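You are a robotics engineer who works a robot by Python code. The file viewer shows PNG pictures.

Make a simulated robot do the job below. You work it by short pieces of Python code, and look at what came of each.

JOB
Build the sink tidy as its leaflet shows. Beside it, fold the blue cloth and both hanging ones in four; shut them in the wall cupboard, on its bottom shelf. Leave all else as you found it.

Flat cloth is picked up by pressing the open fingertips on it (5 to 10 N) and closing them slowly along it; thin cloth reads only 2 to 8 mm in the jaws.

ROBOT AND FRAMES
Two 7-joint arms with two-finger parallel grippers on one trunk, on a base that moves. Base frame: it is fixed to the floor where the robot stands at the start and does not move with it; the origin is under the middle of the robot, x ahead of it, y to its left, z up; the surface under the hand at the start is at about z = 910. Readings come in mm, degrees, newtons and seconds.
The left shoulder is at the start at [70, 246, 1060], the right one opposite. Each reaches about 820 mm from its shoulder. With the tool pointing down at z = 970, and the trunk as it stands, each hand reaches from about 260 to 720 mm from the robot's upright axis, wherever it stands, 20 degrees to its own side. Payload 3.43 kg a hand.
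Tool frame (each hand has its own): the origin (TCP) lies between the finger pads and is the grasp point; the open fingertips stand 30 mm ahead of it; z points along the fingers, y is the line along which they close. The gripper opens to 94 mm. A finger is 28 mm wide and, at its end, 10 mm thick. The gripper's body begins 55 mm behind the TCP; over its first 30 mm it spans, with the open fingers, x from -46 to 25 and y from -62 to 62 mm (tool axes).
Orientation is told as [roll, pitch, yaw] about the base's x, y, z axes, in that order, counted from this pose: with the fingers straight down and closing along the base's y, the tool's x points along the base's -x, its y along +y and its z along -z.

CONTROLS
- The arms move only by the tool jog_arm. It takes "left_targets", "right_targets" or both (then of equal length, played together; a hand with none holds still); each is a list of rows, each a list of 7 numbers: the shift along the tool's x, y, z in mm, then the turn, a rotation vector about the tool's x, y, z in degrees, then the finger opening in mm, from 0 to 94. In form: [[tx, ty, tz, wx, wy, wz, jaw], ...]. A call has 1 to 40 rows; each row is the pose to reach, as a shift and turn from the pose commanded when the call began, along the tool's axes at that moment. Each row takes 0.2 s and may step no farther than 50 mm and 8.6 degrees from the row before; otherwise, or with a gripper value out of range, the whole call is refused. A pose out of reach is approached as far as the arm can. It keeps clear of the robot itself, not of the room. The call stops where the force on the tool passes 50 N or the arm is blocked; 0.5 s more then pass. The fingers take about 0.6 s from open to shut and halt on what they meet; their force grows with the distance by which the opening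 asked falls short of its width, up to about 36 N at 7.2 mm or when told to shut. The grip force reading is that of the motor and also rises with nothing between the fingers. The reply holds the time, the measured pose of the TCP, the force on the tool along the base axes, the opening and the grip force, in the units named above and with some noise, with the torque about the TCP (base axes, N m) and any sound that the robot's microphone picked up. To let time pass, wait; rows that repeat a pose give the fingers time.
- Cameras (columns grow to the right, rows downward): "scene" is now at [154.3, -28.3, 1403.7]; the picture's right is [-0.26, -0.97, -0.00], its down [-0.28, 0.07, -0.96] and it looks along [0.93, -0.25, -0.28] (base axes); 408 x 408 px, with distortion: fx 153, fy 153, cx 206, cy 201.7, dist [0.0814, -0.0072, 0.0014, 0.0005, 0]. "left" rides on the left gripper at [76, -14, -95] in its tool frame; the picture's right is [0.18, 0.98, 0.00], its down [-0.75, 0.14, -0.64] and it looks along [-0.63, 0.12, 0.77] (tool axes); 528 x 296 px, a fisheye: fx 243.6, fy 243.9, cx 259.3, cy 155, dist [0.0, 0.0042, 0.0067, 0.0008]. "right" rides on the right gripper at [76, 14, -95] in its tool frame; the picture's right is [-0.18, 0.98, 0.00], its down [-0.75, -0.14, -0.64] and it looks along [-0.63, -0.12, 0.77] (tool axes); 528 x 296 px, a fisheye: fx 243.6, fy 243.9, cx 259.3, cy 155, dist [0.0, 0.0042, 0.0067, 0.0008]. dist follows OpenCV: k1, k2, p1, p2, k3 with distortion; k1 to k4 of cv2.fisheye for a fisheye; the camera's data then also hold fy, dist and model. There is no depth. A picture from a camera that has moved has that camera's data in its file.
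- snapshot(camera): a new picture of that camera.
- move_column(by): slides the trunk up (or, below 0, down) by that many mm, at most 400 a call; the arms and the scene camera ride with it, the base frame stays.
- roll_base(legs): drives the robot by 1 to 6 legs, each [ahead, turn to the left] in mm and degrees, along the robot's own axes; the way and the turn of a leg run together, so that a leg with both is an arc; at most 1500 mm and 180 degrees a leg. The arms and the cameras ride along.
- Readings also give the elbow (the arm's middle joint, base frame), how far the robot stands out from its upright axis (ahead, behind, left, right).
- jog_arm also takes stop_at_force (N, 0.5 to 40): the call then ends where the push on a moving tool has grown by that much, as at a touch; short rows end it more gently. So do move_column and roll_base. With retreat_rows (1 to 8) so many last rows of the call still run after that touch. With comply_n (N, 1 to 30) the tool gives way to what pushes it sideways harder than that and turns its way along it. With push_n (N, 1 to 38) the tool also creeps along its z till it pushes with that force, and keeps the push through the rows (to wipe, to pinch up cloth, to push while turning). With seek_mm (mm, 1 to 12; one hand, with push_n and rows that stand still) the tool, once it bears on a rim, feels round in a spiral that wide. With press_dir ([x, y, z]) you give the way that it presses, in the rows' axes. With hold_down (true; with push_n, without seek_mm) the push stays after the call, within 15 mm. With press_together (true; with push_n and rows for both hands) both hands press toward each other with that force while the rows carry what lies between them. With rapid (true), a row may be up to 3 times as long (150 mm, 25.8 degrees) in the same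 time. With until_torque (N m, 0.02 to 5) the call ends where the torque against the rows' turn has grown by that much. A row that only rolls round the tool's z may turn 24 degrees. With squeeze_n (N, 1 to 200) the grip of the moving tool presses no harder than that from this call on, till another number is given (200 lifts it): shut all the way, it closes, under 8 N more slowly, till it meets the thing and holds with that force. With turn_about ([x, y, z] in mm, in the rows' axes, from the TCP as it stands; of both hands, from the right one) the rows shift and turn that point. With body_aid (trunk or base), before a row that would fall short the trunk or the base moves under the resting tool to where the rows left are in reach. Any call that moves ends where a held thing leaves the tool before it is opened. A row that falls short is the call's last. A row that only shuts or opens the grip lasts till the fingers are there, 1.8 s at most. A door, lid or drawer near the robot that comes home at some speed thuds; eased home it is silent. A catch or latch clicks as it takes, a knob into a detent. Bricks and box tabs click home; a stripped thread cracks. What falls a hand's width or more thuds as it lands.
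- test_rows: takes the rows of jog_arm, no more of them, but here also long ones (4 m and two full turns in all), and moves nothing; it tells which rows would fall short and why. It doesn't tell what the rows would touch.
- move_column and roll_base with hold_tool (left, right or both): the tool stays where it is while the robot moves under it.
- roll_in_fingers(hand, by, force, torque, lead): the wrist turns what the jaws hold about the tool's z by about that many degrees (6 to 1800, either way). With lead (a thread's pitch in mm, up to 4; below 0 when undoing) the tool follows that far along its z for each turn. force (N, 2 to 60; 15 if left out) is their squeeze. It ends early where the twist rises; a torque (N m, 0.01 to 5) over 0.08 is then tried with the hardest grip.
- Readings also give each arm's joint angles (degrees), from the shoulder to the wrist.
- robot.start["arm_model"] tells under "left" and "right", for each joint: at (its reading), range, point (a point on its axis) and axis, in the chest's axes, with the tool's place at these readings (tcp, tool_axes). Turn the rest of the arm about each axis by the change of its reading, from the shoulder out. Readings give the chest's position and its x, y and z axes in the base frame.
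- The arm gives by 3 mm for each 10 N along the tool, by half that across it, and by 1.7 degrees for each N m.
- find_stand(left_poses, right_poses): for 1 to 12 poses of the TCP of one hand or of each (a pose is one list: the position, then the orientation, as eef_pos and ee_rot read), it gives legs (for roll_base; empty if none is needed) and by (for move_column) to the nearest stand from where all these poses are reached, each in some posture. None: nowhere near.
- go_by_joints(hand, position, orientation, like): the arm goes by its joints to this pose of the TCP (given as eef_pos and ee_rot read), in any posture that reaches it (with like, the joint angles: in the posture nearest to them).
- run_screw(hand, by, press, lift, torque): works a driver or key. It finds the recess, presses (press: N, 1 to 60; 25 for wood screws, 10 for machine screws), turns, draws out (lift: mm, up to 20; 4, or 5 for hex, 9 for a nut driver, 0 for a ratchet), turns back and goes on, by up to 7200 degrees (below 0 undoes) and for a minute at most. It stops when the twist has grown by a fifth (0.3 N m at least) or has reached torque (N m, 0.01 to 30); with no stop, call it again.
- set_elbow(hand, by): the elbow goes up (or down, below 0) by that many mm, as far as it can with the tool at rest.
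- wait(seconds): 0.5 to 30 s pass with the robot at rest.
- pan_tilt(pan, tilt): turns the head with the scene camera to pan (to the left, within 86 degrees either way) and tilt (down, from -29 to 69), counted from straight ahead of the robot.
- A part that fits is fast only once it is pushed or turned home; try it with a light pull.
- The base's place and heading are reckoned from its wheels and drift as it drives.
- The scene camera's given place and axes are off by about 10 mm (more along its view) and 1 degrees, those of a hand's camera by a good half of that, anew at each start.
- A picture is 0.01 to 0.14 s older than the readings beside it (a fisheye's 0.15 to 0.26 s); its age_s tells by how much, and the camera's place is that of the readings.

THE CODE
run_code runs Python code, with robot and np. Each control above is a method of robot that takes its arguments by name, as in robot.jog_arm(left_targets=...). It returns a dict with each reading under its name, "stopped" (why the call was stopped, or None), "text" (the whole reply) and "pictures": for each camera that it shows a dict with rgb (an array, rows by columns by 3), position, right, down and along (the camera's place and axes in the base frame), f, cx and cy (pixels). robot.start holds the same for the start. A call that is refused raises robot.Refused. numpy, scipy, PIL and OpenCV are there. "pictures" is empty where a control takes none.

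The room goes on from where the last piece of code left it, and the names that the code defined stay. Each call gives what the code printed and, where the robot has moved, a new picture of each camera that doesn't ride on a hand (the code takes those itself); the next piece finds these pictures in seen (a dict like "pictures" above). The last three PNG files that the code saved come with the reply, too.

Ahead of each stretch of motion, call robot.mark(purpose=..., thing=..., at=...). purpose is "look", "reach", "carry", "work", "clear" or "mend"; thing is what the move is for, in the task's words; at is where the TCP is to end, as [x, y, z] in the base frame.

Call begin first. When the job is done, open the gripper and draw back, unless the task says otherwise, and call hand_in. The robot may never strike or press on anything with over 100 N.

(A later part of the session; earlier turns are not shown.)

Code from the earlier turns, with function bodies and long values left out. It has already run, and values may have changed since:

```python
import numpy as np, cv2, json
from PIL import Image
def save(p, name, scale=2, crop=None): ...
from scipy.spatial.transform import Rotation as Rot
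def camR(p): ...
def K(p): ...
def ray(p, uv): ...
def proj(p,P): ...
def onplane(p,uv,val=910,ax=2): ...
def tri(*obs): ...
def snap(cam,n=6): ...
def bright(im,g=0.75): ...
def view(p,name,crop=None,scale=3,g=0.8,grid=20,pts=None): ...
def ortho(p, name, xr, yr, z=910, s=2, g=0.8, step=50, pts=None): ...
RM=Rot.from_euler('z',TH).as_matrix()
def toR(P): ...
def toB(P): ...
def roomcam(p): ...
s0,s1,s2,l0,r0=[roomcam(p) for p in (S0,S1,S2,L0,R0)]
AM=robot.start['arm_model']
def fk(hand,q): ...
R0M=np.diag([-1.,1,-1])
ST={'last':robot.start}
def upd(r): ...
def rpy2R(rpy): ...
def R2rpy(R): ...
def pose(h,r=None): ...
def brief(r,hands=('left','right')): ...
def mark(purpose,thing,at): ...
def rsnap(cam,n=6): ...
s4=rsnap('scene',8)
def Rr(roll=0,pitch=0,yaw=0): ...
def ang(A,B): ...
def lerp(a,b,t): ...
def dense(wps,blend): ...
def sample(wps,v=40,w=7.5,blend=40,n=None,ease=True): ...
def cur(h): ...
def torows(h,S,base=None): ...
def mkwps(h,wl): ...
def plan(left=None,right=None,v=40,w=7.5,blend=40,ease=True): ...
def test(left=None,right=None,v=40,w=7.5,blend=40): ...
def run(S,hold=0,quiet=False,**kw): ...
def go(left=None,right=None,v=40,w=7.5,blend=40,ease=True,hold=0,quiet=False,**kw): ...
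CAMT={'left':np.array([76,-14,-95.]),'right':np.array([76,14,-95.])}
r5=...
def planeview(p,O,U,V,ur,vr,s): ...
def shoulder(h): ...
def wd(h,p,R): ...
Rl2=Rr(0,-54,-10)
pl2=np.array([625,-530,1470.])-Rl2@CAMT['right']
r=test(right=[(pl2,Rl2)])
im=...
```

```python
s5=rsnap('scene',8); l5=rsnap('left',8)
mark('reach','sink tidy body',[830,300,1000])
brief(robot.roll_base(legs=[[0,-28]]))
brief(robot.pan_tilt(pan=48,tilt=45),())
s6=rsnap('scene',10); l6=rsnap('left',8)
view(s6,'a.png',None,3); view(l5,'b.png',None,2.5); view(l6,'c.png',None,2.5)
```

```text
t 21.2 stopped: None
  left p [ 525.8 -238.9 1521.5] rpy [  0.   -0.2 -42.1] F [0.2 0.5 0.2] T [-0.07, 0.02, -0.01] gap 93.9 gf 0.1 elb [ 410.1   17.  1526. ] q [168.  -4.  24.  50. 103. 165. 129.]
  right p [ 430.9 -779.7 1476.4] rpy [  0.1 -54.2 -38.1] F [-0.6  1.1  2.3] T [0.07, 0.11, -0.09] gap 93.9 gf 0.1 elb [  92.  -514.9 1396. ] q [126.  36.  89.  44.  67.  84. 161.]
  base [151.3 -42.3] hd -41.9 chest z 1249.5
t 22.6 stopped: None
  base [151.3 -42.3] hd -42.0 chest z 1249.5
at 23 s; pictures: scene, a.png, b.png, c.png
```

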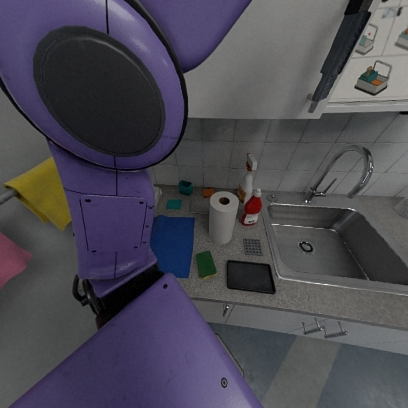

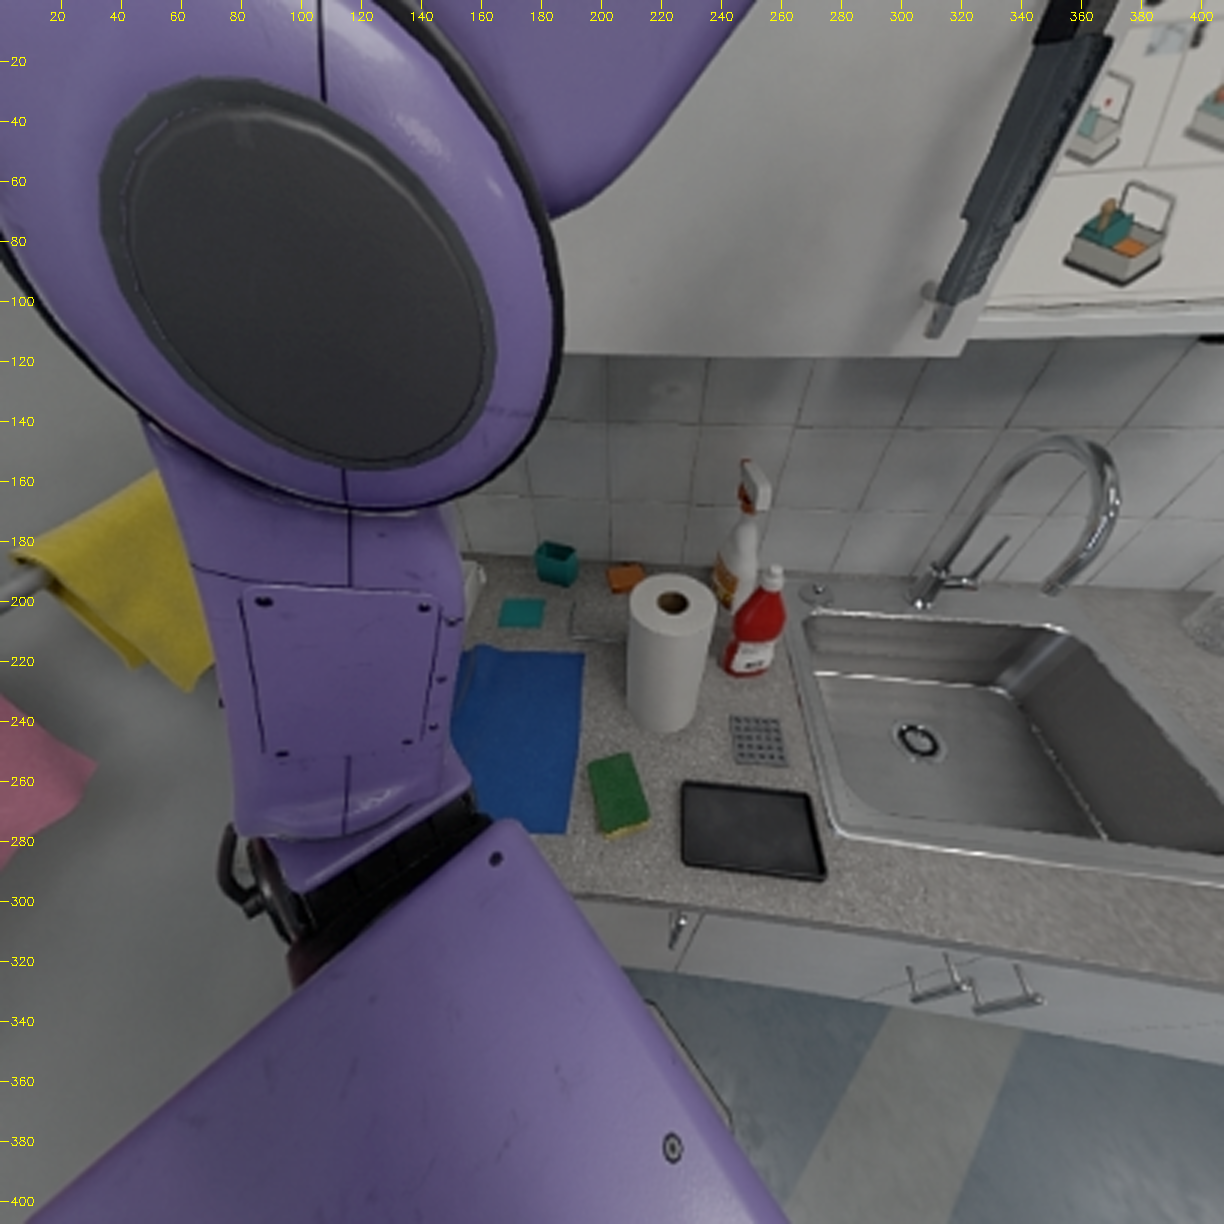

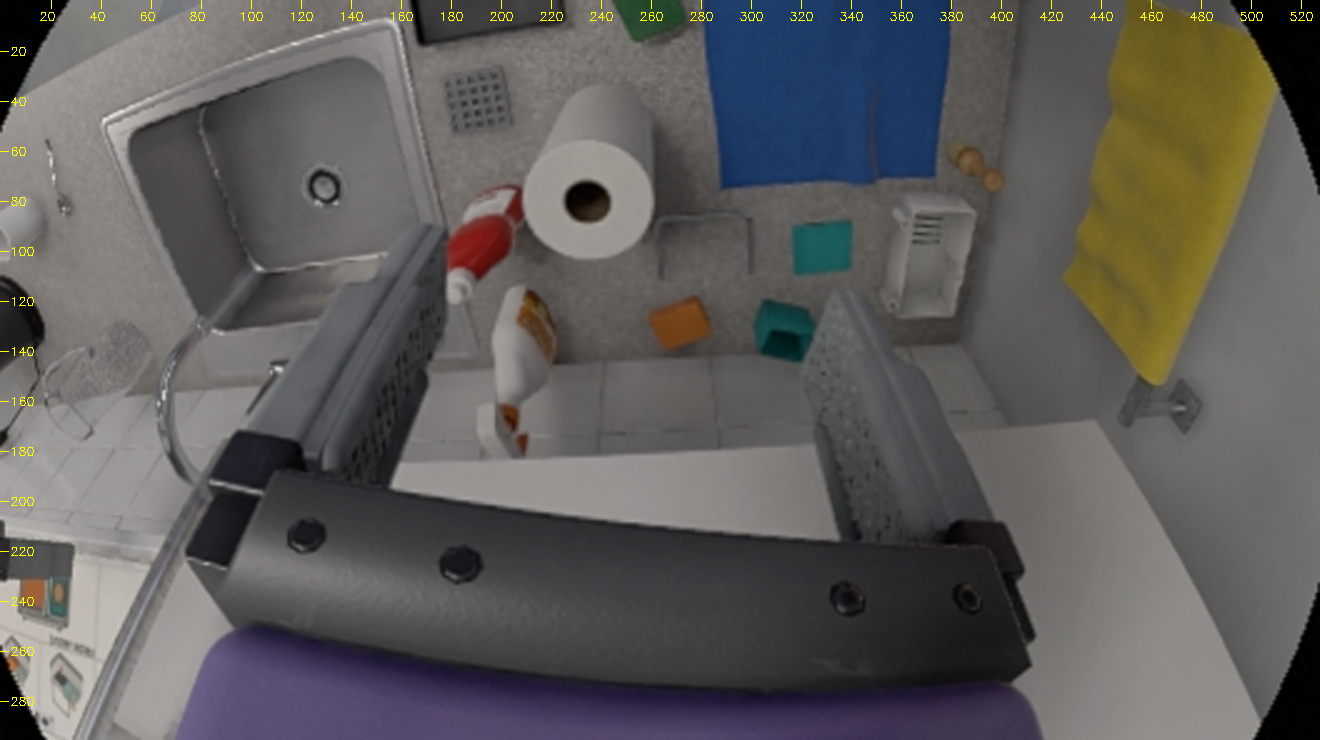

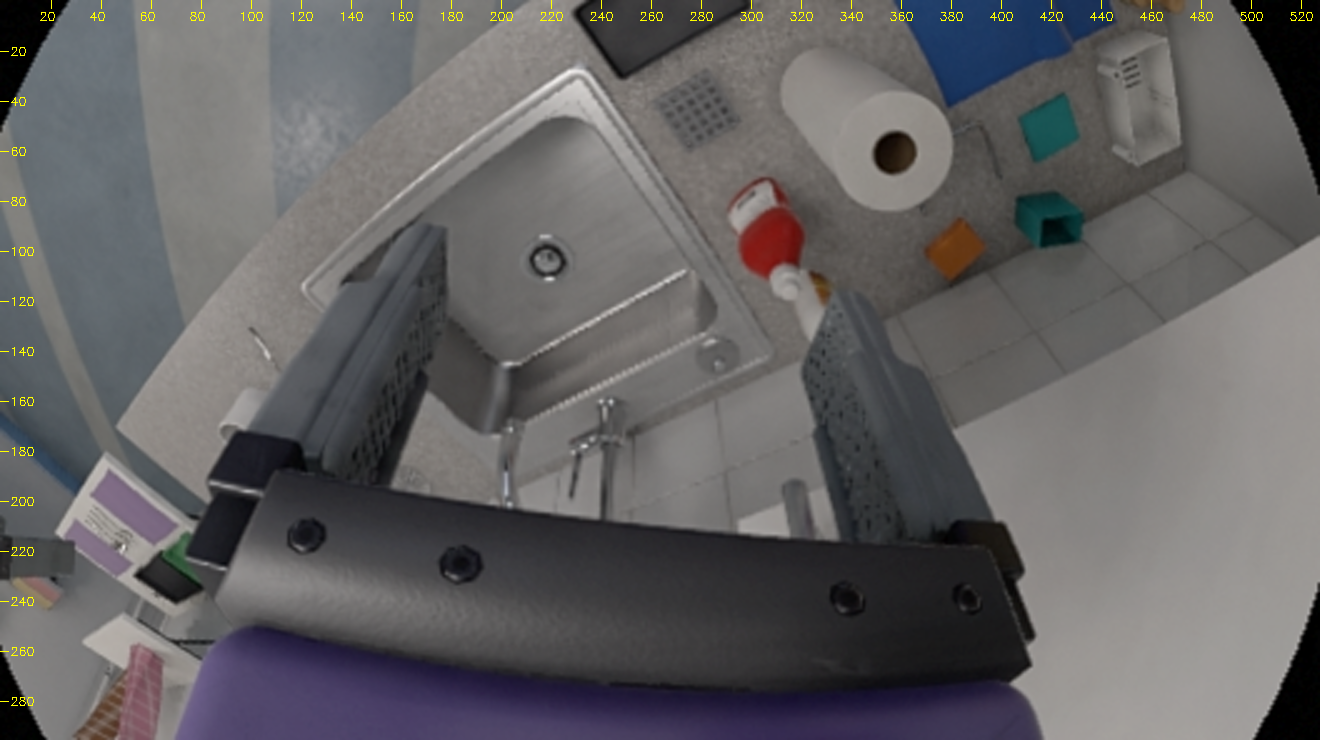

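```python
from scipy.optimize import least_squares
def chest(r=None):
    r=r or ST['last']; return toR(r['chest position']), RM.T@np.array(r['chest axes']).T
def fkr(h,q,C=None):
    c,A=C or chest(); p,R,pts,axs=fk(h,q); return c+A@p, A@R, c+pts@A.T, axs@A.T
def ikstep(h,q,p,R,C=None,it=30,qref=None,kn=0.0):
    lim=np.array(AM[h]['range']); q=np.array(q,float)
    for i in range(it):
        P,Rc,pts,axs=fkr(h,q,C)
        e=np.r_[(p-P)/200,Rot.from_matrix(R@Rc.T).as_rotvec()]
        J=np.vstack([np.cross(axs,P-pts).T/200,axs.T])
        Wt=np.ones(7)
        for k in range(3):
            Jw=J*Wt; dq=Wt*(Jw.T@np.linalg.solve(Jw@Jw.T+1e-3*np.eye(6),e))
            qn=q+np.degrees(dq); bad=(qn<lim[:,0])|(qn>lim[:,1])
            if not (bad&(Wt>0)).any(): break
            Wt[bad]=0
        q=np.clip(q+np.degrees(dq)*min(1,0.4/max(np.abs(dq).max(),1e-9)),lim[:,0],lim[:,1])
        if np.linalg.norm(e)<2e-3: break
    return q,np.linalg.norm(e)
rng=np.random.default_rng(0)
def iks(h,p,R,n=30,C=None,show=True):
    lim=np.array(AM[h]['range']); out=[]
    for i in range(n):
        q,e=ikstep(h,rng.uniform(lim[:,0]*.8+lim[:,1]*.2,lim[:,0]*.2+lim[:,1]*.8),np.array(p,float),R,C,40)
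        if e<5e-3: out.append(q)
    out.sort(key=lambda q:(np.sign(q[5]),np.sign(q[4]),fkr(h,q,C)[2][3][2]))
    if show:
        for q in out: print('   ',np.round(q),'elb',np.round(fkr(h,q,C)[2][3]))
    return out
def simpath(h,wl,q0=None,every=3,C=None,**kw):
    S=plan(**{h:wl},**kw)[h]; q=np.array(ST['last'][h+'_joint angles'] if q0 is None else q0,float)
    for i,(p,R,j) in enumerate(S):
        q,e=ikstep(h,q,p,R,C)
        if i%every==every-1 or i==len(S)-1: print(i,np.round(p),np.round(q),'elb',np.round(fkr(h,q,C)[2][3]),'ERR %.2f'%e if e>5e-3 else '')
    return q
print(fkr('left',ST['last']['left_joint angles'])[0],pose('left')[0])
for nm,p,R in [('pick0',[850,280,975],Rr(0,0,0)),('place90',[555,-220,980],Rr(0,0,90)),('pick180',[850,280,975],Rr(0,0,180)),('place270',[555,-220,980],Rr(0,0,-90))]:
    print(nm); iks('left',p,R,14)
```

```text
[ 525.2 -239.4 1521.5] [ 525.3 -239.5 1521.5]
pick0
    [ 116.  107.   59.   78.  -66. -100.   46.] elb [ 522.  339. 1208.]
    [ 84. 104.  80.  78. -59. -89.  42.] elb [ 530.  338. 1249.]
    [ 101.   25.  -69.   78. -129.   80.  101.] elb [ 651.   38. 1286.]
place90
    [146. -21.   9. 118.  35. -31. 135.] elb [ 423. -102. 1455.]
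    [144. -11.  14. 118.   8. -29. 156.] elb [ 469.  -77. 1461.]
    [ 85.  48.  82. 118.  51.  98.  -7.] elb [ 658.   95. 1225.]
    [114.  38.  51. 118.  77.  72.   4.] elb [ 646.   61. 1329.]
pick180
    [ 103.  105.   67.   78.  -63.  -95. -136.] elb [ 526.  340. 1227.]
    [-40. 134. 132.  78.  22. -52. 168.] elb [ 617.  171. 1381.]
    [ 121.   34.  -57.   78. -152.   62.  -62.] elb [ 641.   95. 1352.]
    [ 68. 104.  92.  78.  75.  85. -10.] elb [ 534.  334. 1266.]
    [ 68. 104.  92.  78.  75.  85. -10.] elb [ 534.  334. 1266.]
    [ 59. 104.  98.  78.  78.  83.  -9.] elb [ 537.  332. 1274.]
place270
    [130.  23.  33. 118. -52. -51.  31.] elb [ 601.   16. 1405.]
    [138.   7.  22. 118. -33. -36.  12.] elb [ 543.  -29. 1446.]
    [139.   5.  21. 118. -28. -34.   7.] elb [ 532.  -36. 1450.]
    [146. -20.  10. 118.  33. -31. -43.] elb [ 427. -100. 1456.]
at 23 s; pictures: none, as the robot has not moved
```

```python
Z={h:fk(h,[0]*7) for h in ('left','right')}
def rv(a,t): return Rot.from_rotvec(a*t).as_matrix()
def pk1(a,u,v):
    u=u-a*(a@u); v=v-a*(a@v); return np.arctan2(a@np.cross(u,v),u@v)
def dec3(a1,a2,a3,R):
    v=R@a3; c=a1@a2
    al=(c*(a2@a3)-a1@v)/(c*c-1); be=(c*(a1@v)-a2@a3)/(c*c-1); cr=np.cross(a1,a2)
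    g2=(1-al*al-be*be-2*al*be*c)/(cr@cr)
    if g2<0: return []
    out=[]
    for s in (1,-1):
        z=al*a1+be*a2+s*np.sqrt(g2)*cr
        t2=pk1(a2,a3,z); t1=pk1(a1,z,v); R3=(rv(a1,t1)@rv(a2,t2)).T@R
        u=np.cross(a3,[0.3,0.5,0.8]); out.append((t1,t2,pk1(a3,u,R3@u)))
    return out
def ika(h,p,R,sw,C=None):
    # sw: elbow swivel, 0 = up, + = outward
    c,A=C or chest(); p=A.T@(np.array(p,float)-c); R=A.T@R
    tcp0,Rt0,pts,ax=Z[h]; S=pts[1]; E=pts[3]; Wp=pts[5]
    Rall=R@Rt0.T; w=p+Rall@(Wp-tcp0)-S; d=np.linalg.norm(w)
    ts=np.radians(np.linspace(2,144,143)); 
    if (h,'d') not in ST: ST[(h,'d')]=np.array([np.linalg.norm(E+rv(ax[3],t)@(Wp-E)-S) for t in ts])
    ds=ST[(h,'d')]; k=ds.argmax()
    if d>ds[k] or d<ds[-1]: return []
    t4=np.interp(-d,-ds[k:],ts[k:]); w0=E+rv(ax[3],t4)@(Wp-E)-S
    n0=w0/np.linalg.norm(w0); e0=E-S; e0=e0-n0*(n0@e0); e0/=np.linalg.norm(e0)
    n=w/d; up=np.array([0,0,1.])-n*n[2]; up/=np.linalg.norm(up); out=np.cross(up,n)*(1 if h=='left' else -1)
    e=up*np.cos(np.radians(sw))+out*np.sin(np.radians(sw))
    Rs=np.stack([n,e,np.cross(n,e)],1)@np.stack([n0,e0,np.cross(n0,e0)],1).T
    lim=np.array(AM[h]['range']); res=[]
    for a in dec3(ax[0],ax[1],ax[2],Rs):
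        for b in dec3(ax[4],ax[5],ax[6],(Rs@rv(ax[3],t4)).T@Rall):
            q=np.degrees(np.r_[a,t4,b])
            if (q>=lim[:,0]).all() and (q<=lim[:,1]).all(): res.append(q)
    return res
def post(h,p,R,sws=(-20,0,20,40,60,80),C=None):
    for sw in sws:
        qs=ika(h,p,R,sw,C)
        if qs: print('  sw',sw,'elb',np.round(fkr(h,qs[0],C)[2][3]),' | '.join(str(np.round(q).astype(int).tolist()) for q in qs))
        else: print('  sw',sw,'-')
for nm,p,R in [('pick0',[850,280,975],Rr(0,0,0)),('place90',[555,-220,980],Rr(0,0,90)),('pick180',[850,280,975],Rr(0,0,180)),('place270',[555,-220,980],Rr(0,0,-90))]:
    print(nm); post('left',p,R)
```

```text
pick0
  sw -20 elb [ 630.  133. 1371.] [131, 40, -52, 78, 42, -55, -22] | [-49, 140, 128, 78, 42, -55, -22]
  sw 0 elb [ 610.  188. 1382.] [145, 48, -47, 78, 14, -52, -7] | [-35, 132, 133, 78, 14, -52, -7]
  sw 20 elb [ 588.  243. 1371.] [161, 58, -45, 78, -13, -55, 10] | [161, 58, -45, 78, 138, 55, 160] | [-19, 122, 135, 78, -13, -55, 10] | [-19, 122, 135, 78, 138, 55, 160]
  sw 40 elb [ 565.  290. 1342.] [2, 113, 131, 78, -33, -64, 24] | [2, 113, 131, 78, 112, 64, 169]
  sw 60 elb [ 544.  323. 1297.] [37, 105, 112, 78, -49, -77, 35] | [37, 105, 112, 78, 88, 77, 172]
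  sw 80 elb [ 528.  339. 1241.] [91, 104, 75, 78, -60, -91, 43] | [91, 104, 75, 78, 65, 91, 168]
place90
  sw -20 -
  sw 0 elb [ 470.  -76. 1461.] [144, -10, 14, 118, 7, -29, 157]
  sw 20 elb [ 542.  -30. 1446.] [138, 7, 22, 118, -32, -35, -169] | [138, 7, 22, 118, 130, 35, -7]
  sw 40 elb [ 601.   16. 1404.] [130, 23, 33, 118, -53, -51, -149] | [130, 23, 33, 118, 101, 51, 4]
  sw 60 elb [ 642.   56. 1339.] [116, 37, 49, 118, -63, -69, -138] | [116, 37, 49, 118, 79, 69, 4] | [-64, 143, -131, 118, -63, -69, -138] | [-64, 143, -131, 118, 79, 69, 4]
  sw 80 elb [ 659.   86. 1260.] [95, 46, 71, 118, -68, -89, -130] | [95, 46, 71, 118, 60, 89, -2]
pick180
  sw -20 elb [ 630.  133. 1371.] [131, 40, -52, 78, 42, -55, 158] | [-49, 140, 128, 78, 42, -55, 158]
  sw 0 -
  sw 20 elb [ 588.  243. 1371.] [161, 58, -45, 78, -12, -55, -170] | [161, 58, -45, 78, 138, 55, -20] | [-19, 122, 135, 78, -12, -55, -170] | [-19, 122, 135, 78, 138, 55, -20]
  sw 40 elb [ 565.  290. 1342.] [2, 113, 131, 78, -33, -64, -156] | [2, 113, 131, 78, 112, 64, -11]
  sw 60 elb [ 544.  323. 1297.] [37, 105, 112, 78, -49, -77, -145] | [37, 105, 112, 78, 88, 77, -8]
  sw 80 elb [ 528.  339. 1241.] [91, 104, 75, 78, -60, -91, -137] | [91, 104, 75, 78, 65, 91, -12]
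place270
  sw -20 -
  sw 0 elb [ 470.  -76. 1461.] [144, -10, 14, 118, 7, -29, -23]
  sw 20 elb [ 542.  -30. 1447.] [138, 7, 22, 118, -32, -35, 11]
  sw 40 elb [ 601.   16. 1404.] [130, 23, 33, 118, -53, -51, 31]
  sw 60 elb [ 642.   56. 1339.] [116, 37, 49, 118, -63, -69, 42] | [-64, 143, -131, 118, -63, -69, 42]
  sw 80 elb [ 659.   86. 1260.] [95, 46, 71, 118, -68, -89, 50]
at 23 s; pictures: none, as the robot has not moved
```

```python
def Rt(az,tilt,roll):
    # tool leans toward azimuth az by tilt; roll 0 = camera beneath/behind, 180 = camera on top
    return rv(np.array([0,0,1.]),np.radians(az))@Rr(0,-tilt,roll)
Z90=rv(np.array([0,0,1.]),np.pi/2)
def short(h,p,R,sws):
    s=''
    for sw in sws:
        qs=[q for q in ika(h,p,R,sw) if q[1]<90]
        s+=' sw%d:'%sw+'|'.join(str(np.round(q[4:]).astype(int).tolist()) for q in qs)
    return s
for tilt in (-15,0,15,30):
  for roll in (0,180):
    R=Rt(0,tilt,roll)
    print('long',tilt,roll,'\n   pick',short('left',[850,280,975],R,(-20,0,20)),'\n   place',short('left',[555,-220,980],Z90@R,(0,20,40,60)))
for tilt in (20,30):
  for roll in (0,180):
    R=Rt(90,tilt,roll)
    print('end',tilt,roll,'\n   pick',short('left',[790,320,975],R,(-20,0,20)),'\n   place',short('left',[515,-290,980],Z90@R,(0,20,40,60)))
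```

```text
long -15 0 
   pick  sw-20:[39, -80, -4] sw0:[17, -79, 6]|[152, 79, 141] sw20:[-3, -83, 17]|[130, 83, 150] 
   place  sw0:[56, -12, 96]|[-130, 12, -90] sw20:[-52, -13, -165]|[121, 13, 9] sw40:[-76, -31, -142]|[88, 31, 22] sw60:[-82, -51, -137]|[72, 51, 17]
long -15 180 
   pick  sw-20:[60, -36, 129]|[-138, 36, -69] sw0:[22, -28, 151] sw20: 
   place  sw0:[3, -50, -6]|[157, 50, 148] sw20:[-21, -58, 15]|[128, 58, 165] sw40:[-37, -71, 32] sw60:[-47, -88, 45]
long 0 0 
   pick  sw-20:[42, -55, -22] sw0:[14, -52, -7] sw20:[-13, -55, 10]|[138, 55, 160] 
   place  sw0:[7, -29, 157] sw20:[-32, -35, -169]|[130, 35, -7] sw40:[-53, -51, -149]|[101, 51, 4] sw60:[-63, -69, -138]|[79, 69, 4]
long 0 180 
   pick  sw-20:[42, -55, 158] sw0: sw20:[-12, -55, -170]|[138, 55, -20] 
   place  sw0:[7, -29, -23] sw20:[-32, -35, 11] sw40:[-53, -51, 31] sw60:[-63, -69, 42]
long 15 0 
   pick  sw-20:[60, -36, -51]|[-138, 36, 111] sw0:[22, -28, -29] sw20: 
   place  sw0:[157, 50, -32] sw20:[-21, -58, -165]|[128, 58, -15] sw40:[-37, -71, -148]|[103, 71, -7] sw60:[-47, -88, -135]|[81, 88, -6]
long 15 180 
   pick  sw-20: sw0:[152, 79, -39] sw20:[-3, -83, -163]|[130, 83, -30] 
   place  sw0:[56, -12, -84]|[-130, 12, 90] sw20:[-52, -13, 15]|[121, 13, -171] sw40:[-76, -31, 38]|[88, 31, -158] sw60:[-82, -51, 43]|[72, 51, -163]
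long 30 0 
   pick  sw-20:[104, -31, -97]|[-92, 31, 67] sw0:[85, -14, -100]|[-102, 14, 72] sw20: 
   place  sw0:[146, 72, -35] sw20:[-12, -79, -158]|[123, 79, -23] sw40:[-25, -91, -143]|[101, 91, -17] sw60:[-33, -107, -129]|[78, 107, -18]
long 30 180 
   pick  sw-20:[48, -114, -163]|[153, 114, -59] sw0:[29, -114, -158]|[134, 114, -54] sw20:[11, -117, -152]|[113, 117, -50] 
   place  sw0:[129, -26, -154]|[-64, 26, 13] sw20:[160, -12, 155]|[-26, 12, -31] sw40:[-128, -18, 75]|[43, 18, -114] sw60:[-110, -34, 53]|[53, 34, -144]
end 20 0 
   pick  sw-20:[9, -32, 82] sw0:[-27, -37, 110]|[133, 37, -89] sw20: 
   place  sw0:[39, -53, -124] sw20:[9, -50, -105]|[163, 50, 49] sw40:[-17, -55, -84]|[134, 55, 66] sw60:[-35, -67, -67]|[108, 67, 76]
end 20 180 
   pick  sw-20:[63, -73, -129]|[-158, 73, 10] sw0:[38, -66, -119] sw20: 
   place  sw0: sw20:[-55, -49, 144]|[99, 49, -62] sw40:[-66, -67, 154]|[78, 67, -62] sw60:[-72, -86, 161]|[58, 86, -69]
end 30 0 
   pick  sw-20:[-16, -30, 107]|[149, 30, -88] sw0:[-45, -41, 132]|[113, 41, -70] sw20:[-62, -56, 144]|[88, 56, -66] 
   place  sw0:[49, -64, -127] sw20:[22, -59, -113] sw40:[-3, -61, -95]|[145, 61, 52] sw60:[-23, -69, -78]|[119, 69, 64]
end 30 180 
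   pick  sw-20:[71, -87, -126]|[-159, 87, 3] sw0:[48, -79, -120] sw20: 
   place  sw0: sw20:[-62, -58, 158]|[87, 58, -53] sw40:[-70, -77, 166]|[67, 77, -57] sw60:[-75, -96, 172]|[47, 96, -67]
at 23 s; pictures: none, as the robot has not moved
```

```python
OBS={'cupboard':('box',[710,-300,1418],[1050,200,2200]),'handle':('box',[660,-262,1440],[712,-238,1615]),
     'shelf':('box',[820,-800,1340],[1050,-330,1700]),
     'backwall':('box',[1040,-2000,0],[1200,600,2500]),'leftwall':('box',[-500,410,0],[1200,600,2500]),
     'counter':('box',[425,-2000,0],[1050,420,908]),
     'yellow':('box',[495,332,1180],[790,410,1345]),'pink':('box',[120,332,1165],[460,410,1345]),'rail':('box',[80,350,1320],[860,410,1345]),
     'roll':('cyl',[690,-98],56,1142),'redbottle':('cyl',[785,-240],40,1110),'spray':('cyl',[915,-185],50,1170),
     'tap':('box',[780,-600,1050],[1000,-500,1290]),'brush':('cyl',[730,350],20,1005),'gsponge':('box',[485,-85,900],[612,2,942])}
def sdist(o,P):
    if o[0]=='box':
        d=np.maximum(np.array(o[1])-P,P-np.array(o[2])); return np.linalg.norm(np.maximum(d,0),axis=1)+np.minimum(d.max(1),0)
    d=np.stack([np.linalg.norm(P[:,:2]-o[1],axis=1)-o[2],P[:,2]-o[3]],1); return np.linalg.norm(np.maximum(d,0),axis=1)+np.minimum(d.max(1),0)
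def handpts(h,jaw=94):
    s=-1 if h=='left' else 1; L=[]
    for y in (-1,1):
        for z in (-50,-25,0,25):
            for x in (-9,9): L.append((x,y*(jaw/2+6),z,6,'finger'))
        for x in (-36,15):
            for z in (-65,-90): L.append((x,y*53,z,11,'grip'))
    for x in (-36,15): L.append((x,0,-65,11,'grip'))
    L+=[(80,14*s,-108,27,'cam'),(0,0,-125,45,'wrist'),(0,0,-160,48,'wrist'),(0,0,-195,52,'wrist')]
    return L
def clear_q(h,q,jaw=94,C=None,skip=()):
    P,R,pts,_=fkr(h,q,C); L=handpts(h,jaw)
    X=[P+R@np.array(l[:3]) for l in L]; r=[l[3] for l in L]; nm=[l[4] for l in L]
    for t in np.linspace(0,1,6): X.append(pts[1]*(1-t)+pts[3]*t); r.append(58); nm.append('upper')
    for t in np.linspace(0,1,8): X.append(pts[3]*(1-t)+pts[5]*t); r.append(56-10*t); nm.append('fore')
    X=np.array(X); r=np.array(r); out={}
    for k,o in OBS.items():
        if k in skip: continue
        d=sdist(o,X)-r; i=d.argmin(); out[k]=(d[i],nm[i])
    return out
def clear_path(h,Q,jaw=94,C=None,thr=60,skip=()):
    best={}
    for i,q in enumerate(Q):
        for k,(d,n) in clear_q(h,q,jaw,C,skip).items():
            if k not in best or d<best[k][0]: best[k]=(round(d),n,i)
    print('  clear:',{k:v for k,v in best.items() if v[0]<thr})
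def qnow(h): return np.array(ST['last'][h+'_joint angles'])
def jpath(h,q1,q0=None,n=13,show=True,jaw=94):
    q0=qnow(h) if q0 is None else np.array(q0); Q=[q0+(np.array(q1)-q0)*t for t in np.linspace(0,1,n)]
    if show:
        for q in Q[::2]:
            P,R,pts,_=fkr(h,q); print('   ',np.round(P),'z',np.round(R[:,2],2).tolist(),'elb',np.round(pts[3]))
    clear_path(h,Q,jaw)
for p in ([700,190,1120],[640,120,1130]):
    post('left',p,Rr(0,0,0),(-20,0,20,40))
q1=ika('left',[700,190,1120],Rr(0,0,0),10); print(q1)
jpath('left',[q for q in q1 if q[1]<90 and q[5]<0][0])
```

```text
sw -20 elb [ 480.   36. 1511.] [157, 1, -63, 123, 42, -57, -23]
  sw 0 -
  sw 20 -
  sw 40 -
  sw -20 elb [ 400.    4. 1524.] [166, -14, -54, 138, 41, -56, -14]
  sw 0 -
  sw 20 -
  sw 40 -
[]
Traceback (most recent call last):
  File "code19", line 49, in <module>
    jpath('left',[q for q in q1 if q[1]<90 and q[5]<0][0])
                 ~~~~~~~~~~~~~~~~~~~~~~~~~~~~~~~~~~~~~^^^
IndexError: list index out of range
at 23 s; pictures: none, as the robot has not moved
```

```python
WL=[([530,-150,1080],Rr(0,0,-92))]
WR=[([470,-640,1250],Rt(15,35,0)),([510,-445,1035],Rt(88,25,0))]
post('left',*WL[0],(20,40,60,80,100))
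test(left=WL,right=WR,blend=150)
simpath('left',WL); simpath('right',WR,blend=150)
post('left',[815,262,1050],Rr(0,0,0),(-30,-20,-10,0,10))
```

```text
sw 20 elb [ 491.   79. 1513.] [164, 16, 20, 135, -21, -46, 4] | [164, 16, 20, 135, 136, 46, 160]
  sw 40 elb [ 562.  121. 1465.] [156, 34, 29, 135, -39, -60, 26]
  sw 60 elb [ 616.  151. 1393.] [140, 49, 44, 135, -48, -79, 41] | [-40, 131, -136, 135, -48, -79, 41]
  sw 80 elb [ 646.  163. 1304.] [112, 60, 72, 135, -50, -100, 54]
  sw 100 elb [ 650.  158. 1209.] [73, 59, 111, 135, -47, -125, 69] | [73, 59, 111, 135, 44, 125, 160]
19 rows: every row is in reach
2 [ 526. -220. 1424.] [167.  20.  48.  83. 111. 128. 166.] elb [ 482.   99. 1517.] 
5 [ 528. -196. 1309.] [169.  29.  44. 108. 119. 102. 171.] elb [ 505.  139. 1503.] 
8 [ 529. -173. 1195.] [165.  34.  37. 125. 118.  81. 172.] elb [ 531.  147. 1485.] 
11 [ 530. -152. 1091.] [159.  31.  28. 135. 114.  60. 172.] elb [ 548.  120. 1477.] 
12 [ 530. -150. 1080.] [158.  30.  26. 135. 114.  57. 172.] elb [ 549.  113. 1477.] 
2 [ 444. -733. 1401.] [119.  45.  91.  61.  75.  85. 152.] elb [  59. -537. 1361.] 
5 [ 459. -678. 1314.] [112.  49.  92.  71.  84.  86. 135.] elb [  52. -549. 1330.] 
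8 [ 473. -620. 1235.] [105.  48.  91.  76.  90.  88. 118.] elb [  62. -554. 1306.] 
11 [ 486. -562. 1165.] [100.  43.  89.  78.  93.  91.  99.] elb [  87. -554. 1287.] 
14 [ 498. -504. 1100.] [95. 36. 85. 77. 92. 93. 82.] elb [ 125. -546. 1270.] 
17 [ 509. -451. 1041.] [92. 27. 81. 74. 91. 95. 66.] elb [ 169. -529. 1254.] 
18 [ 510. -445. 1035.] [92. 26. 80. 73. 91. 95. 64.] elb [ 174. -526. 1252.] 
  sw -30 elb [ 603.   75. 1421.] [135, 24, -63, 92, 55, -63, -28] | [135, 24, -63, 92, -158, 63, 118]
  sw -20 elb [ 592.  105. 1436.] [143, 28, -60, 92, 42, -58, -22]
  sw -10 elb [ 580.  137. 1445.] [150, 32, -58, 92, 28, -55, -15]
  sw 0 elb [ 568.  170. 1448.] [158, 36, -55, 92, 14, -54, -6] | [-22, 144, 125, 92, 14, -54, -6]
  sw 10 elb [ 556.  203. 1445.] [166, 40, -54, 92, 1, -55, 3] | [166, 40, -54, 92, 152, 55, 154] | [-14, 140, 126, 92, 1, -55, 3] | [-14, 140, 126, 92, 152, 55, 154]
at 23 s; pictures: scene
```

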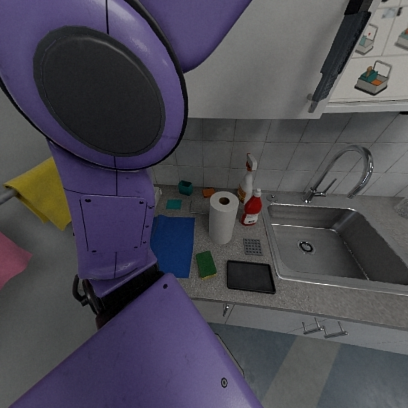

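```python
WL=[([535,-165,1060],Rr(0,0,-115))]
mark('reach','sink tidy body',[535,-165,1060])
go(left=WL,right=WR,blend=150)
l7=rsnap('left',10); r7=rsnap('right',10); s7=rsnap('scene',8)
view(l7,'a.png',None,2.5); view(r7,'b.png',None,2.5)
```

```text
t 26.9 stopped: None
  left p [ 534.2 -164.7 1060.3] rpy [  -0.1    0.2 -114.9] F [0.4 0.6 0.4] T [-0.06, 0.07, 0.01] gap 93.9 gf 0.1 elb [ 616.8  124.8 1397. ] q [138.  44.  42. 132.  89.  74. 156.]
  right p [ 509.7 -444.4 1035.4] rpy [  0.  -25.2  87.9] F [-0.7  1.4 -0.6] T [-0.11, -0.1, 0.0] gap 93.9 gf 0.0 elb [ 174.1 -526.  1255. ] q [92. 26. 80. 74. 92. 95. 64.]
  >> left joints allow a turn about the tool's z of: [320.0, -10.0]
  >> right joints allow a turn about the tool's z of: [100.0, -230.0]
  base [151.3 -42.2] hd -42.0 chest z 1249.3
at 27 s; pictures: scene, a.png, b.png
```

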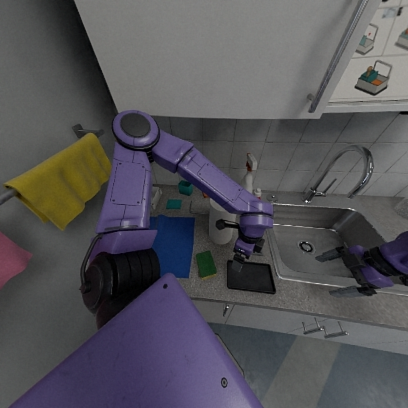

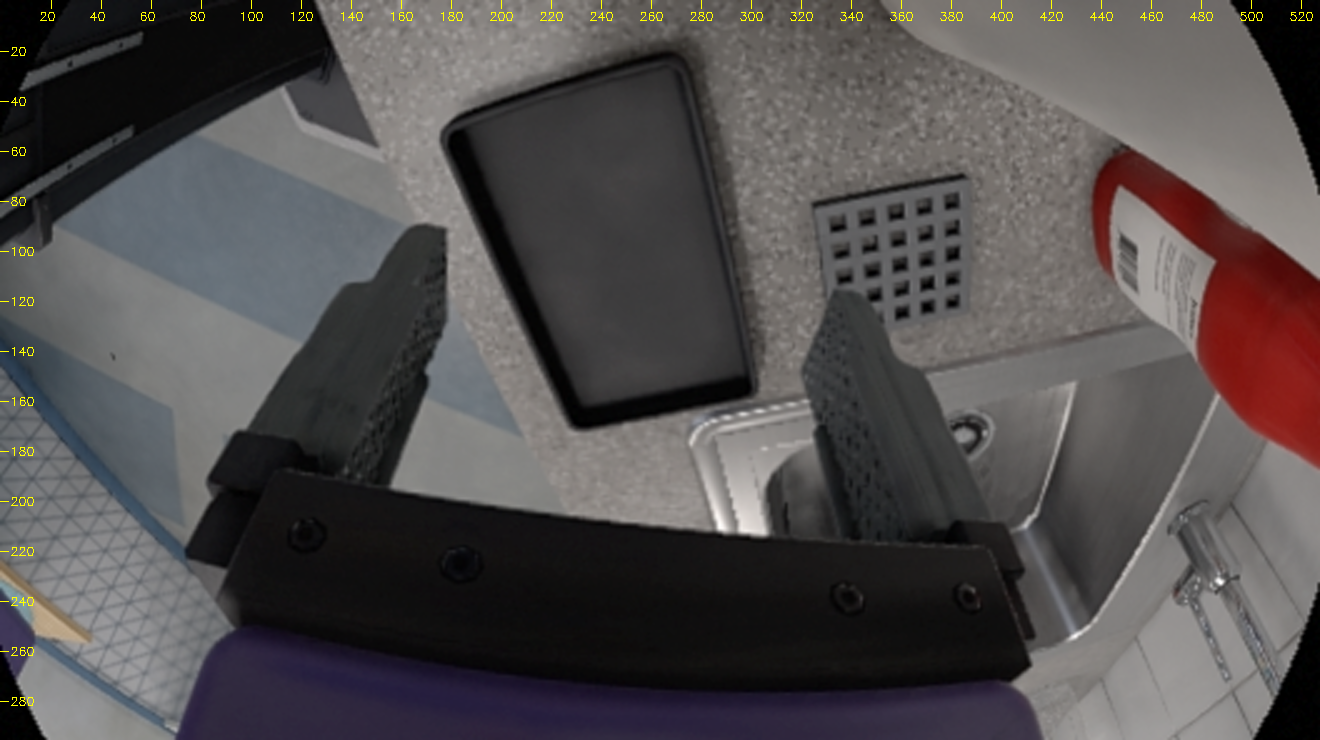

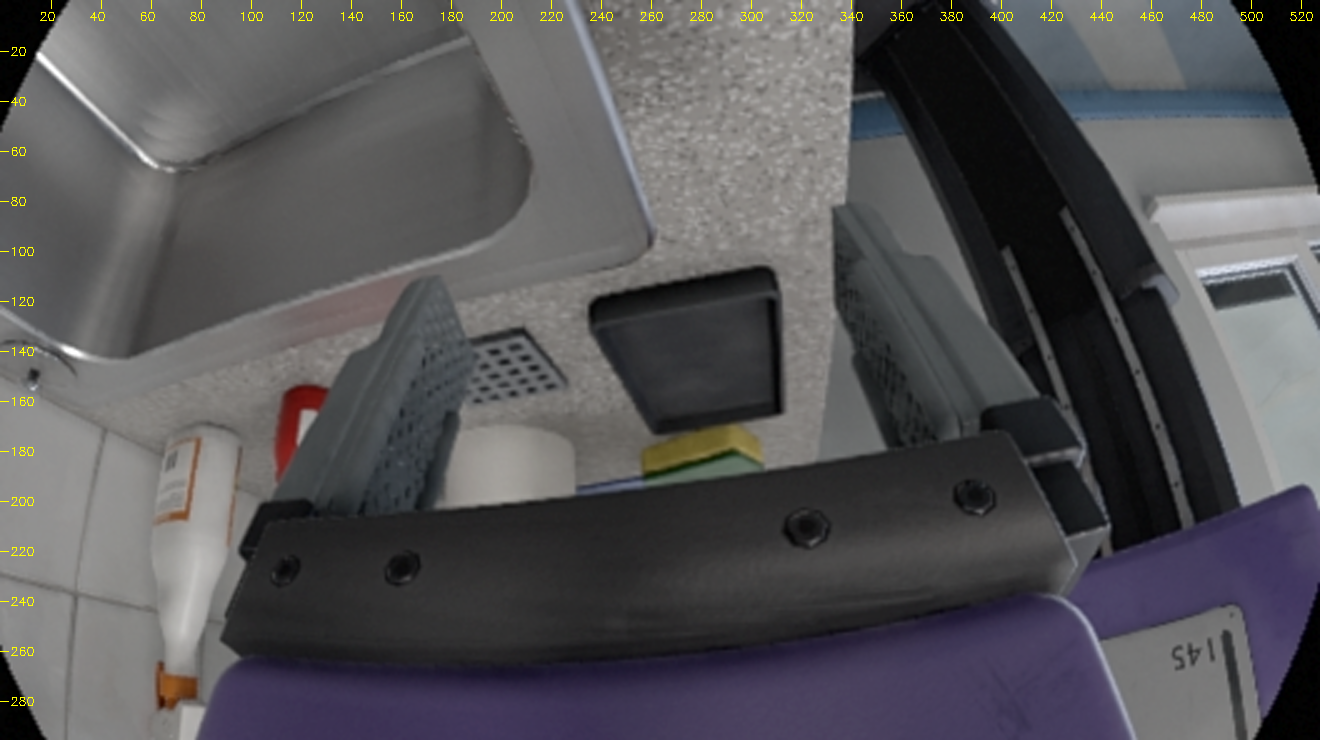

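```python
ims=[ortho(p,None,(420,720),(-340,-80),s=2) for p in (l7,r7,s7,l6,l0,r0)]
Image.fromarray(np.vstack([np.hstack(ims[:3]),np.hstack(ims[3:])])).save('a.png')
for p,R in (([800,240,1045],Rr(0,-8,0)),):
  for sw in (-15,0):
    qs=[q for q in ika('left',p,R,sw) if q[1]<90 and q[5]<0]; print(np.round(qs[0]))
    jpath('left',qs[0])
```

```text
[150.  24. -59. 104.  41. -42. -31.]
    [ 534. -165. 1060.] z [-0.0, 0.0, -1.0] elb [ 617.  125. 1397.]
    [ 615. -163. 1008.] z [0.14, -0.1, -0.99] elb [ 613.  118. 1404.]
    [ 695. -129.  973.] z [0.26, -0.17, -0.95] elb [ 608.  112. 1413.]
    [762. -67. 957.] z [0.33, -0.2, -0.92] elb [ 602.  109. 1423.]
    [806.  19. 963.] z [0.33, -0.2, -0.92] elb [ 593.  107. 1434.]
    [820. 124. 991.] z [0.27, -0.13, -0.95] elb [ 581.  106. 1447.]
    [ 800.  240. 1045.] z [0.14, 0.0, -0.99] elb [ 568.  105. 1461.]
  clear: {'cupboard': (25, 'fore', 12), 'counter': (3, 'finger', 7), 'yellow': (40, 'wrist', 12), 'roll': (-81, 'wrist', 5), 'redbottle': (54, 'finger', 4), 'gsponge': (33, 'finger', 3)}
[161.  30. -57. 104.  15. -38. -14.]
    [ 534. -165. 1060.] z [-0.0, 0.0, -1.0] elb [ 617.  125. 1397.]
    [ 632. -172. 1025.] z [0.21, -0.15, -0.97] elb [ 611.  126. 1407.]
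    [ 721. -148. 1008.] z [0.36, -0.25, -0.9] elb [ 603.  129. 1419.]
    [ 788.  -95. 1003.] z [0.43, -0.31, -0.85] elb [ 593.  134. 1430.]
    [ 828.  -11. 1005.] z [0.41, -0.3, -0.86] elb [ 581.  142. 1443.]
    [ 833.  103. 1016.] z [0.32, -0.2, -0.93] elb [ 566.  151. 1456.]
    [ 800.  240. 1045.] z [0.14, 0.0, -0.99] elb [ 548.  160. 1469.]
  clear: {'cupboard': (31, 'fore', 12), 'counter': (44, 'finger', 8), 'yellow': (40, 'wrist', 12), 'roll': (-74, 'wrist', 5), 'redbottle': (21, 'finger', 4), 'gsponge': (58, 'finger', 2)}
at 27 s; pictures: a.png
```

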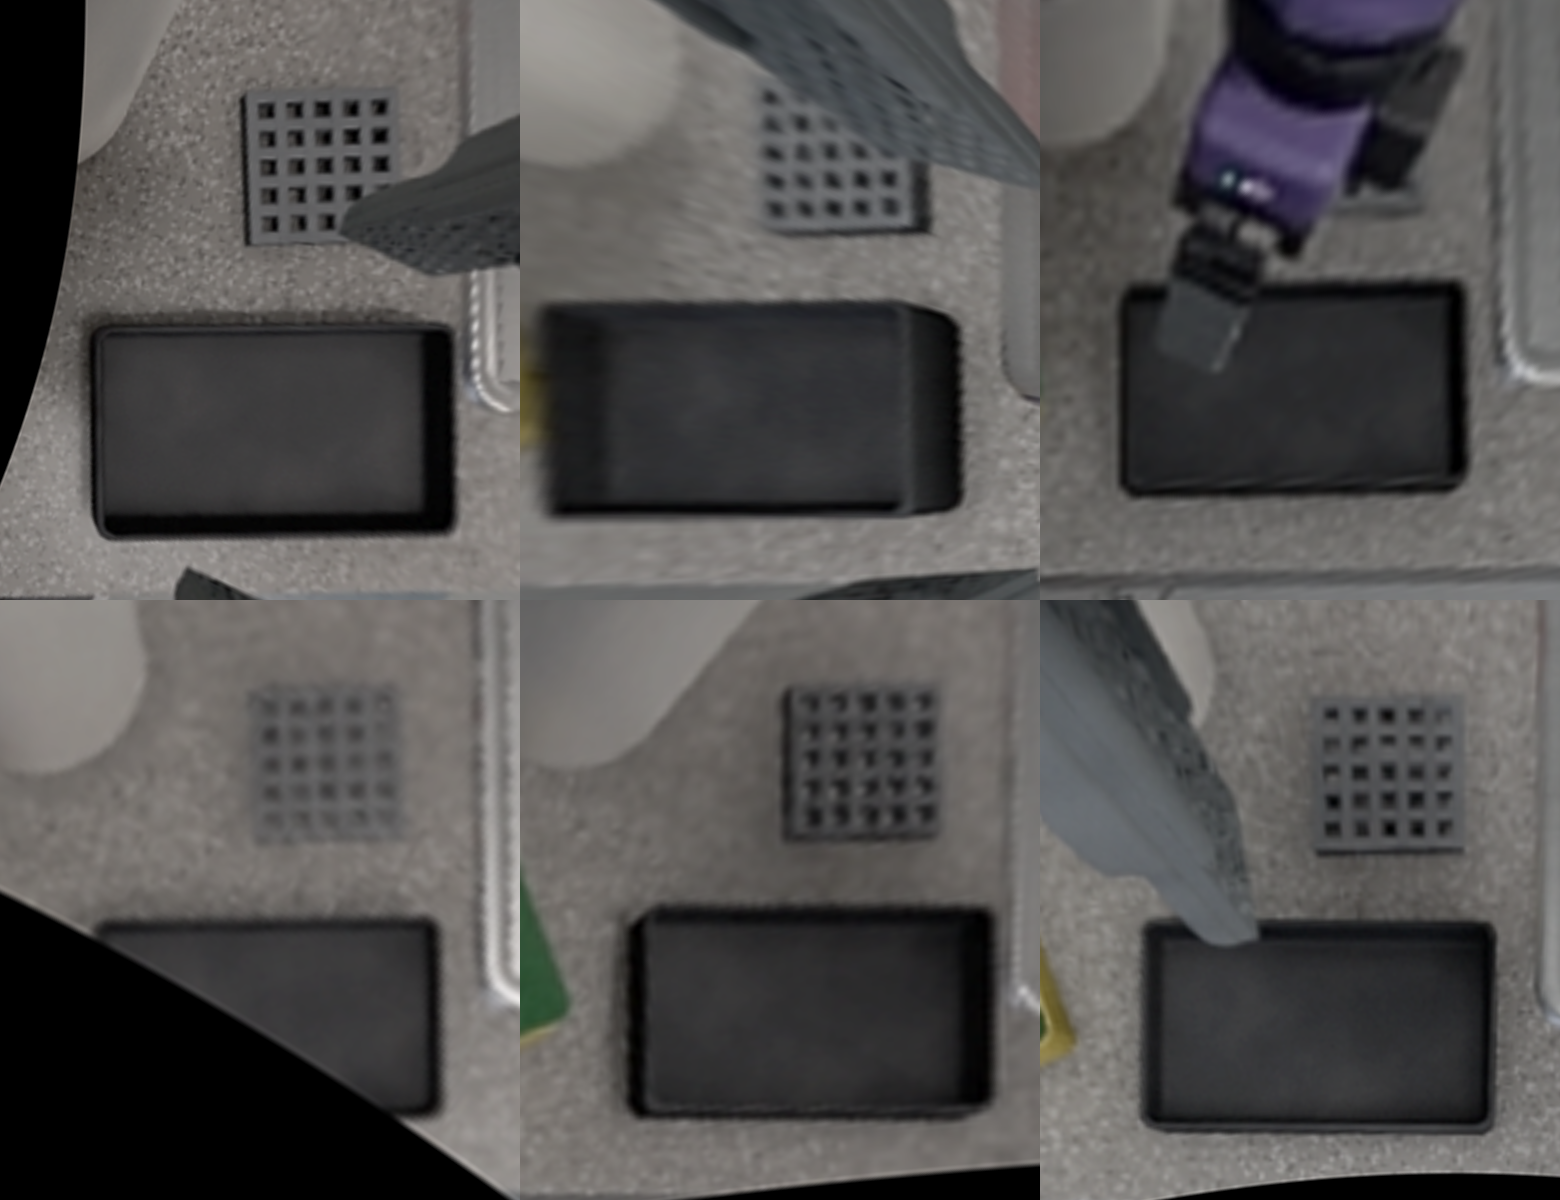

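```python
def Rt(az,tilt,roll):
    return rv(np.array([0,0,1.]),np.radians(az))@Rot.from_euler('y',-tilt,degrees=True).as_matrix()@rv(np.array([0,0,1.]),np.radians(roll))@R0M
def simq(h,wl,q0=None,C=None,**kw):
    S=plan(**{h:wl},**kw)[h]; q=np.array(qnow(h) if q0 is None else q0,float); Q=[]; E=[]
    for p,R,j in S:
        q,e=ikstep(h,q,p,R,C); Q.append(q); E.append(e)
    return S,Q,E
def check(h,wl,q0=None,every=3,jaw=94,skip=(),thr=50,**kw):
    S,Q,E=simq(h,wl,q0,**kw)
    for i,(s,q,e) in enumerate(zip(S,Q,E)):
        if i%every==every-1 or i==len(S)-1: print(' ',i,np.round(s[0]),np.round(q).astype(int).tolist(),'elb',np.round(fkr(h,q)[2][3]),'ERR %.2f'%e if e>5e-3 else '')
    clear_path(h,Q,jaw,thr=thr,skip=skip); return Q[-1]
W=[([590,-10,1090],Rr(0,0,-165)),([690,150,1075],Rt(90,12,40)),([775,265,1050],Rt(90,28,0),34)]
check('left',W,blend=80)
for w in W:
    print(w[0]); post('left',w[0],w[1],(-20,0,20,40,60,80,100,120))
```

```text
2 [ 555. -107. 1071.] [150, 58, 31, 139, 84, 80, 128] elb [ 605.  203. 1381.] 
  5 [ 581.  -40. 1082.] [169, 92, 17, 144, 54, 118, 80] elb [ 583.  293. 1241.] 
  8 [ 610.   20. 1086.] [146, 110, 45, 142, 30, 144, 26] elb [ 536.  321. 1172.] 
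  11 [ 643.   75. 1082.] [127, 114, 63, 137, 26, 147, -10] elb [ 505.  344. 1183.] 
  14 [ 678.  129. 1076.] [113, 116, 74, 131, 24, 144, -41] elb [ 486.  358. 1202.] 
  17 [ 717.  186. 1067.] [102, 116, 81, 122, 23, 139, -68] elb [ 481.  363. 1224.] 
  20 [ 760.  245. 1054.] [93, 113, 84, 112, 20, 132, -92] elb [ 491.  360. 1242.] 
  22 [ 775.  265. 1050.] [91, 112, 84, 108, 20, 129, -100] elb [ 495.  358. 1245.] 
  clear: {'cupboard': (39, 'upper', 0), 'leftwall': (-11, 'upper', 17), 'yellow': (-61, 'upper', 11), 'pink': (-37, 'upper', 16), 'rail': (17, 'upper', 22), 'roll': (9, 'grip', 5), 'brush': (47, 'finger', 22)}
[590, -10, 1090]
  sw -20 -
  sw 0 -
  sw 20 -
  sw 40 -
  sw 60 -
  sw 80 -
  sw 100 -
  sw 120 -
[690, 150, 1075]
  sw -20 elb [ 481.   10. 1503.] [155, -2, -49, 129, 25, -40, 126]
  sw 0 elb [ 476.  101. 1519.] [168, 11, -44, 129, -10, -42, 155] | [168, 11, -44, 129, 148, 42, -46]
  sw 20 -
  sw 40 elb [ 471.  272. 1457.] [17, 141, 136, 129, -47, -70, -163] | [17, 141, 136, 129, 95, 70, -22]
  sw 60 elb [ 471.  331. 1387.] [37, 128, 128, 129, -52, -90, -150] | [37, 128, 128, 129, 74, 90, -24]
  sw 80 elb [ 472.  363. 1300.] [68, 118, 108, 129, -53, -113, -138] | [68, 118, 108, 129, 53, 113, -32]
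  sw 100 elb [ 476.  363. 1207.] [109, 117, 78, 129, -46, -141, -123] | [109, 117, 78, 129, 25, 141, -51]
  sw 120 -
[775, 265, 1050]
  sw -20 elb [ 570.   54. 1454.] [143, 16, -53, 108, -5, -38, 103] | [143, 16, -53, 108, 156, 38, -97]
  sw 0 elb [ 556.  133. 1468.] [157, 28, -48, 108, -33, -47, 127] | [157, 28, -48, 108, 122, 47, -77]
  sw 20 elb [ 540.  211. 1455.] [-8, 141, 135, 108, -50, -62, 144] | [-8, 141, 135, 108, 97, 62, -70]
  sw 40 elb [ 523.  279. 1414.] [10, 129, 132, 108, -60, -80, 154] | [10, 129, 132, 108, 75, 80, -71]
  sw 60 elb [ 509.  329. 1352.] [35, 118, 122, 108, -65, -99, 162] | [35, 118, 122, 108, 54, 99, -79]
  sw 80 elb [ 498.  355. 1277.] [73, 112, 97, 108, -68, -120, 170] | [73, 112, 97, 108, 30, 120, -92]
  sw 100 elb [ 492.  354. 1196.] [-64, 65, -113, 108, 0, 144, -115] | [116, 115, 67, 108, 0, 144, -115]
  sw 120 -
at 27 s; pictures: none, as the robot has not moved
```

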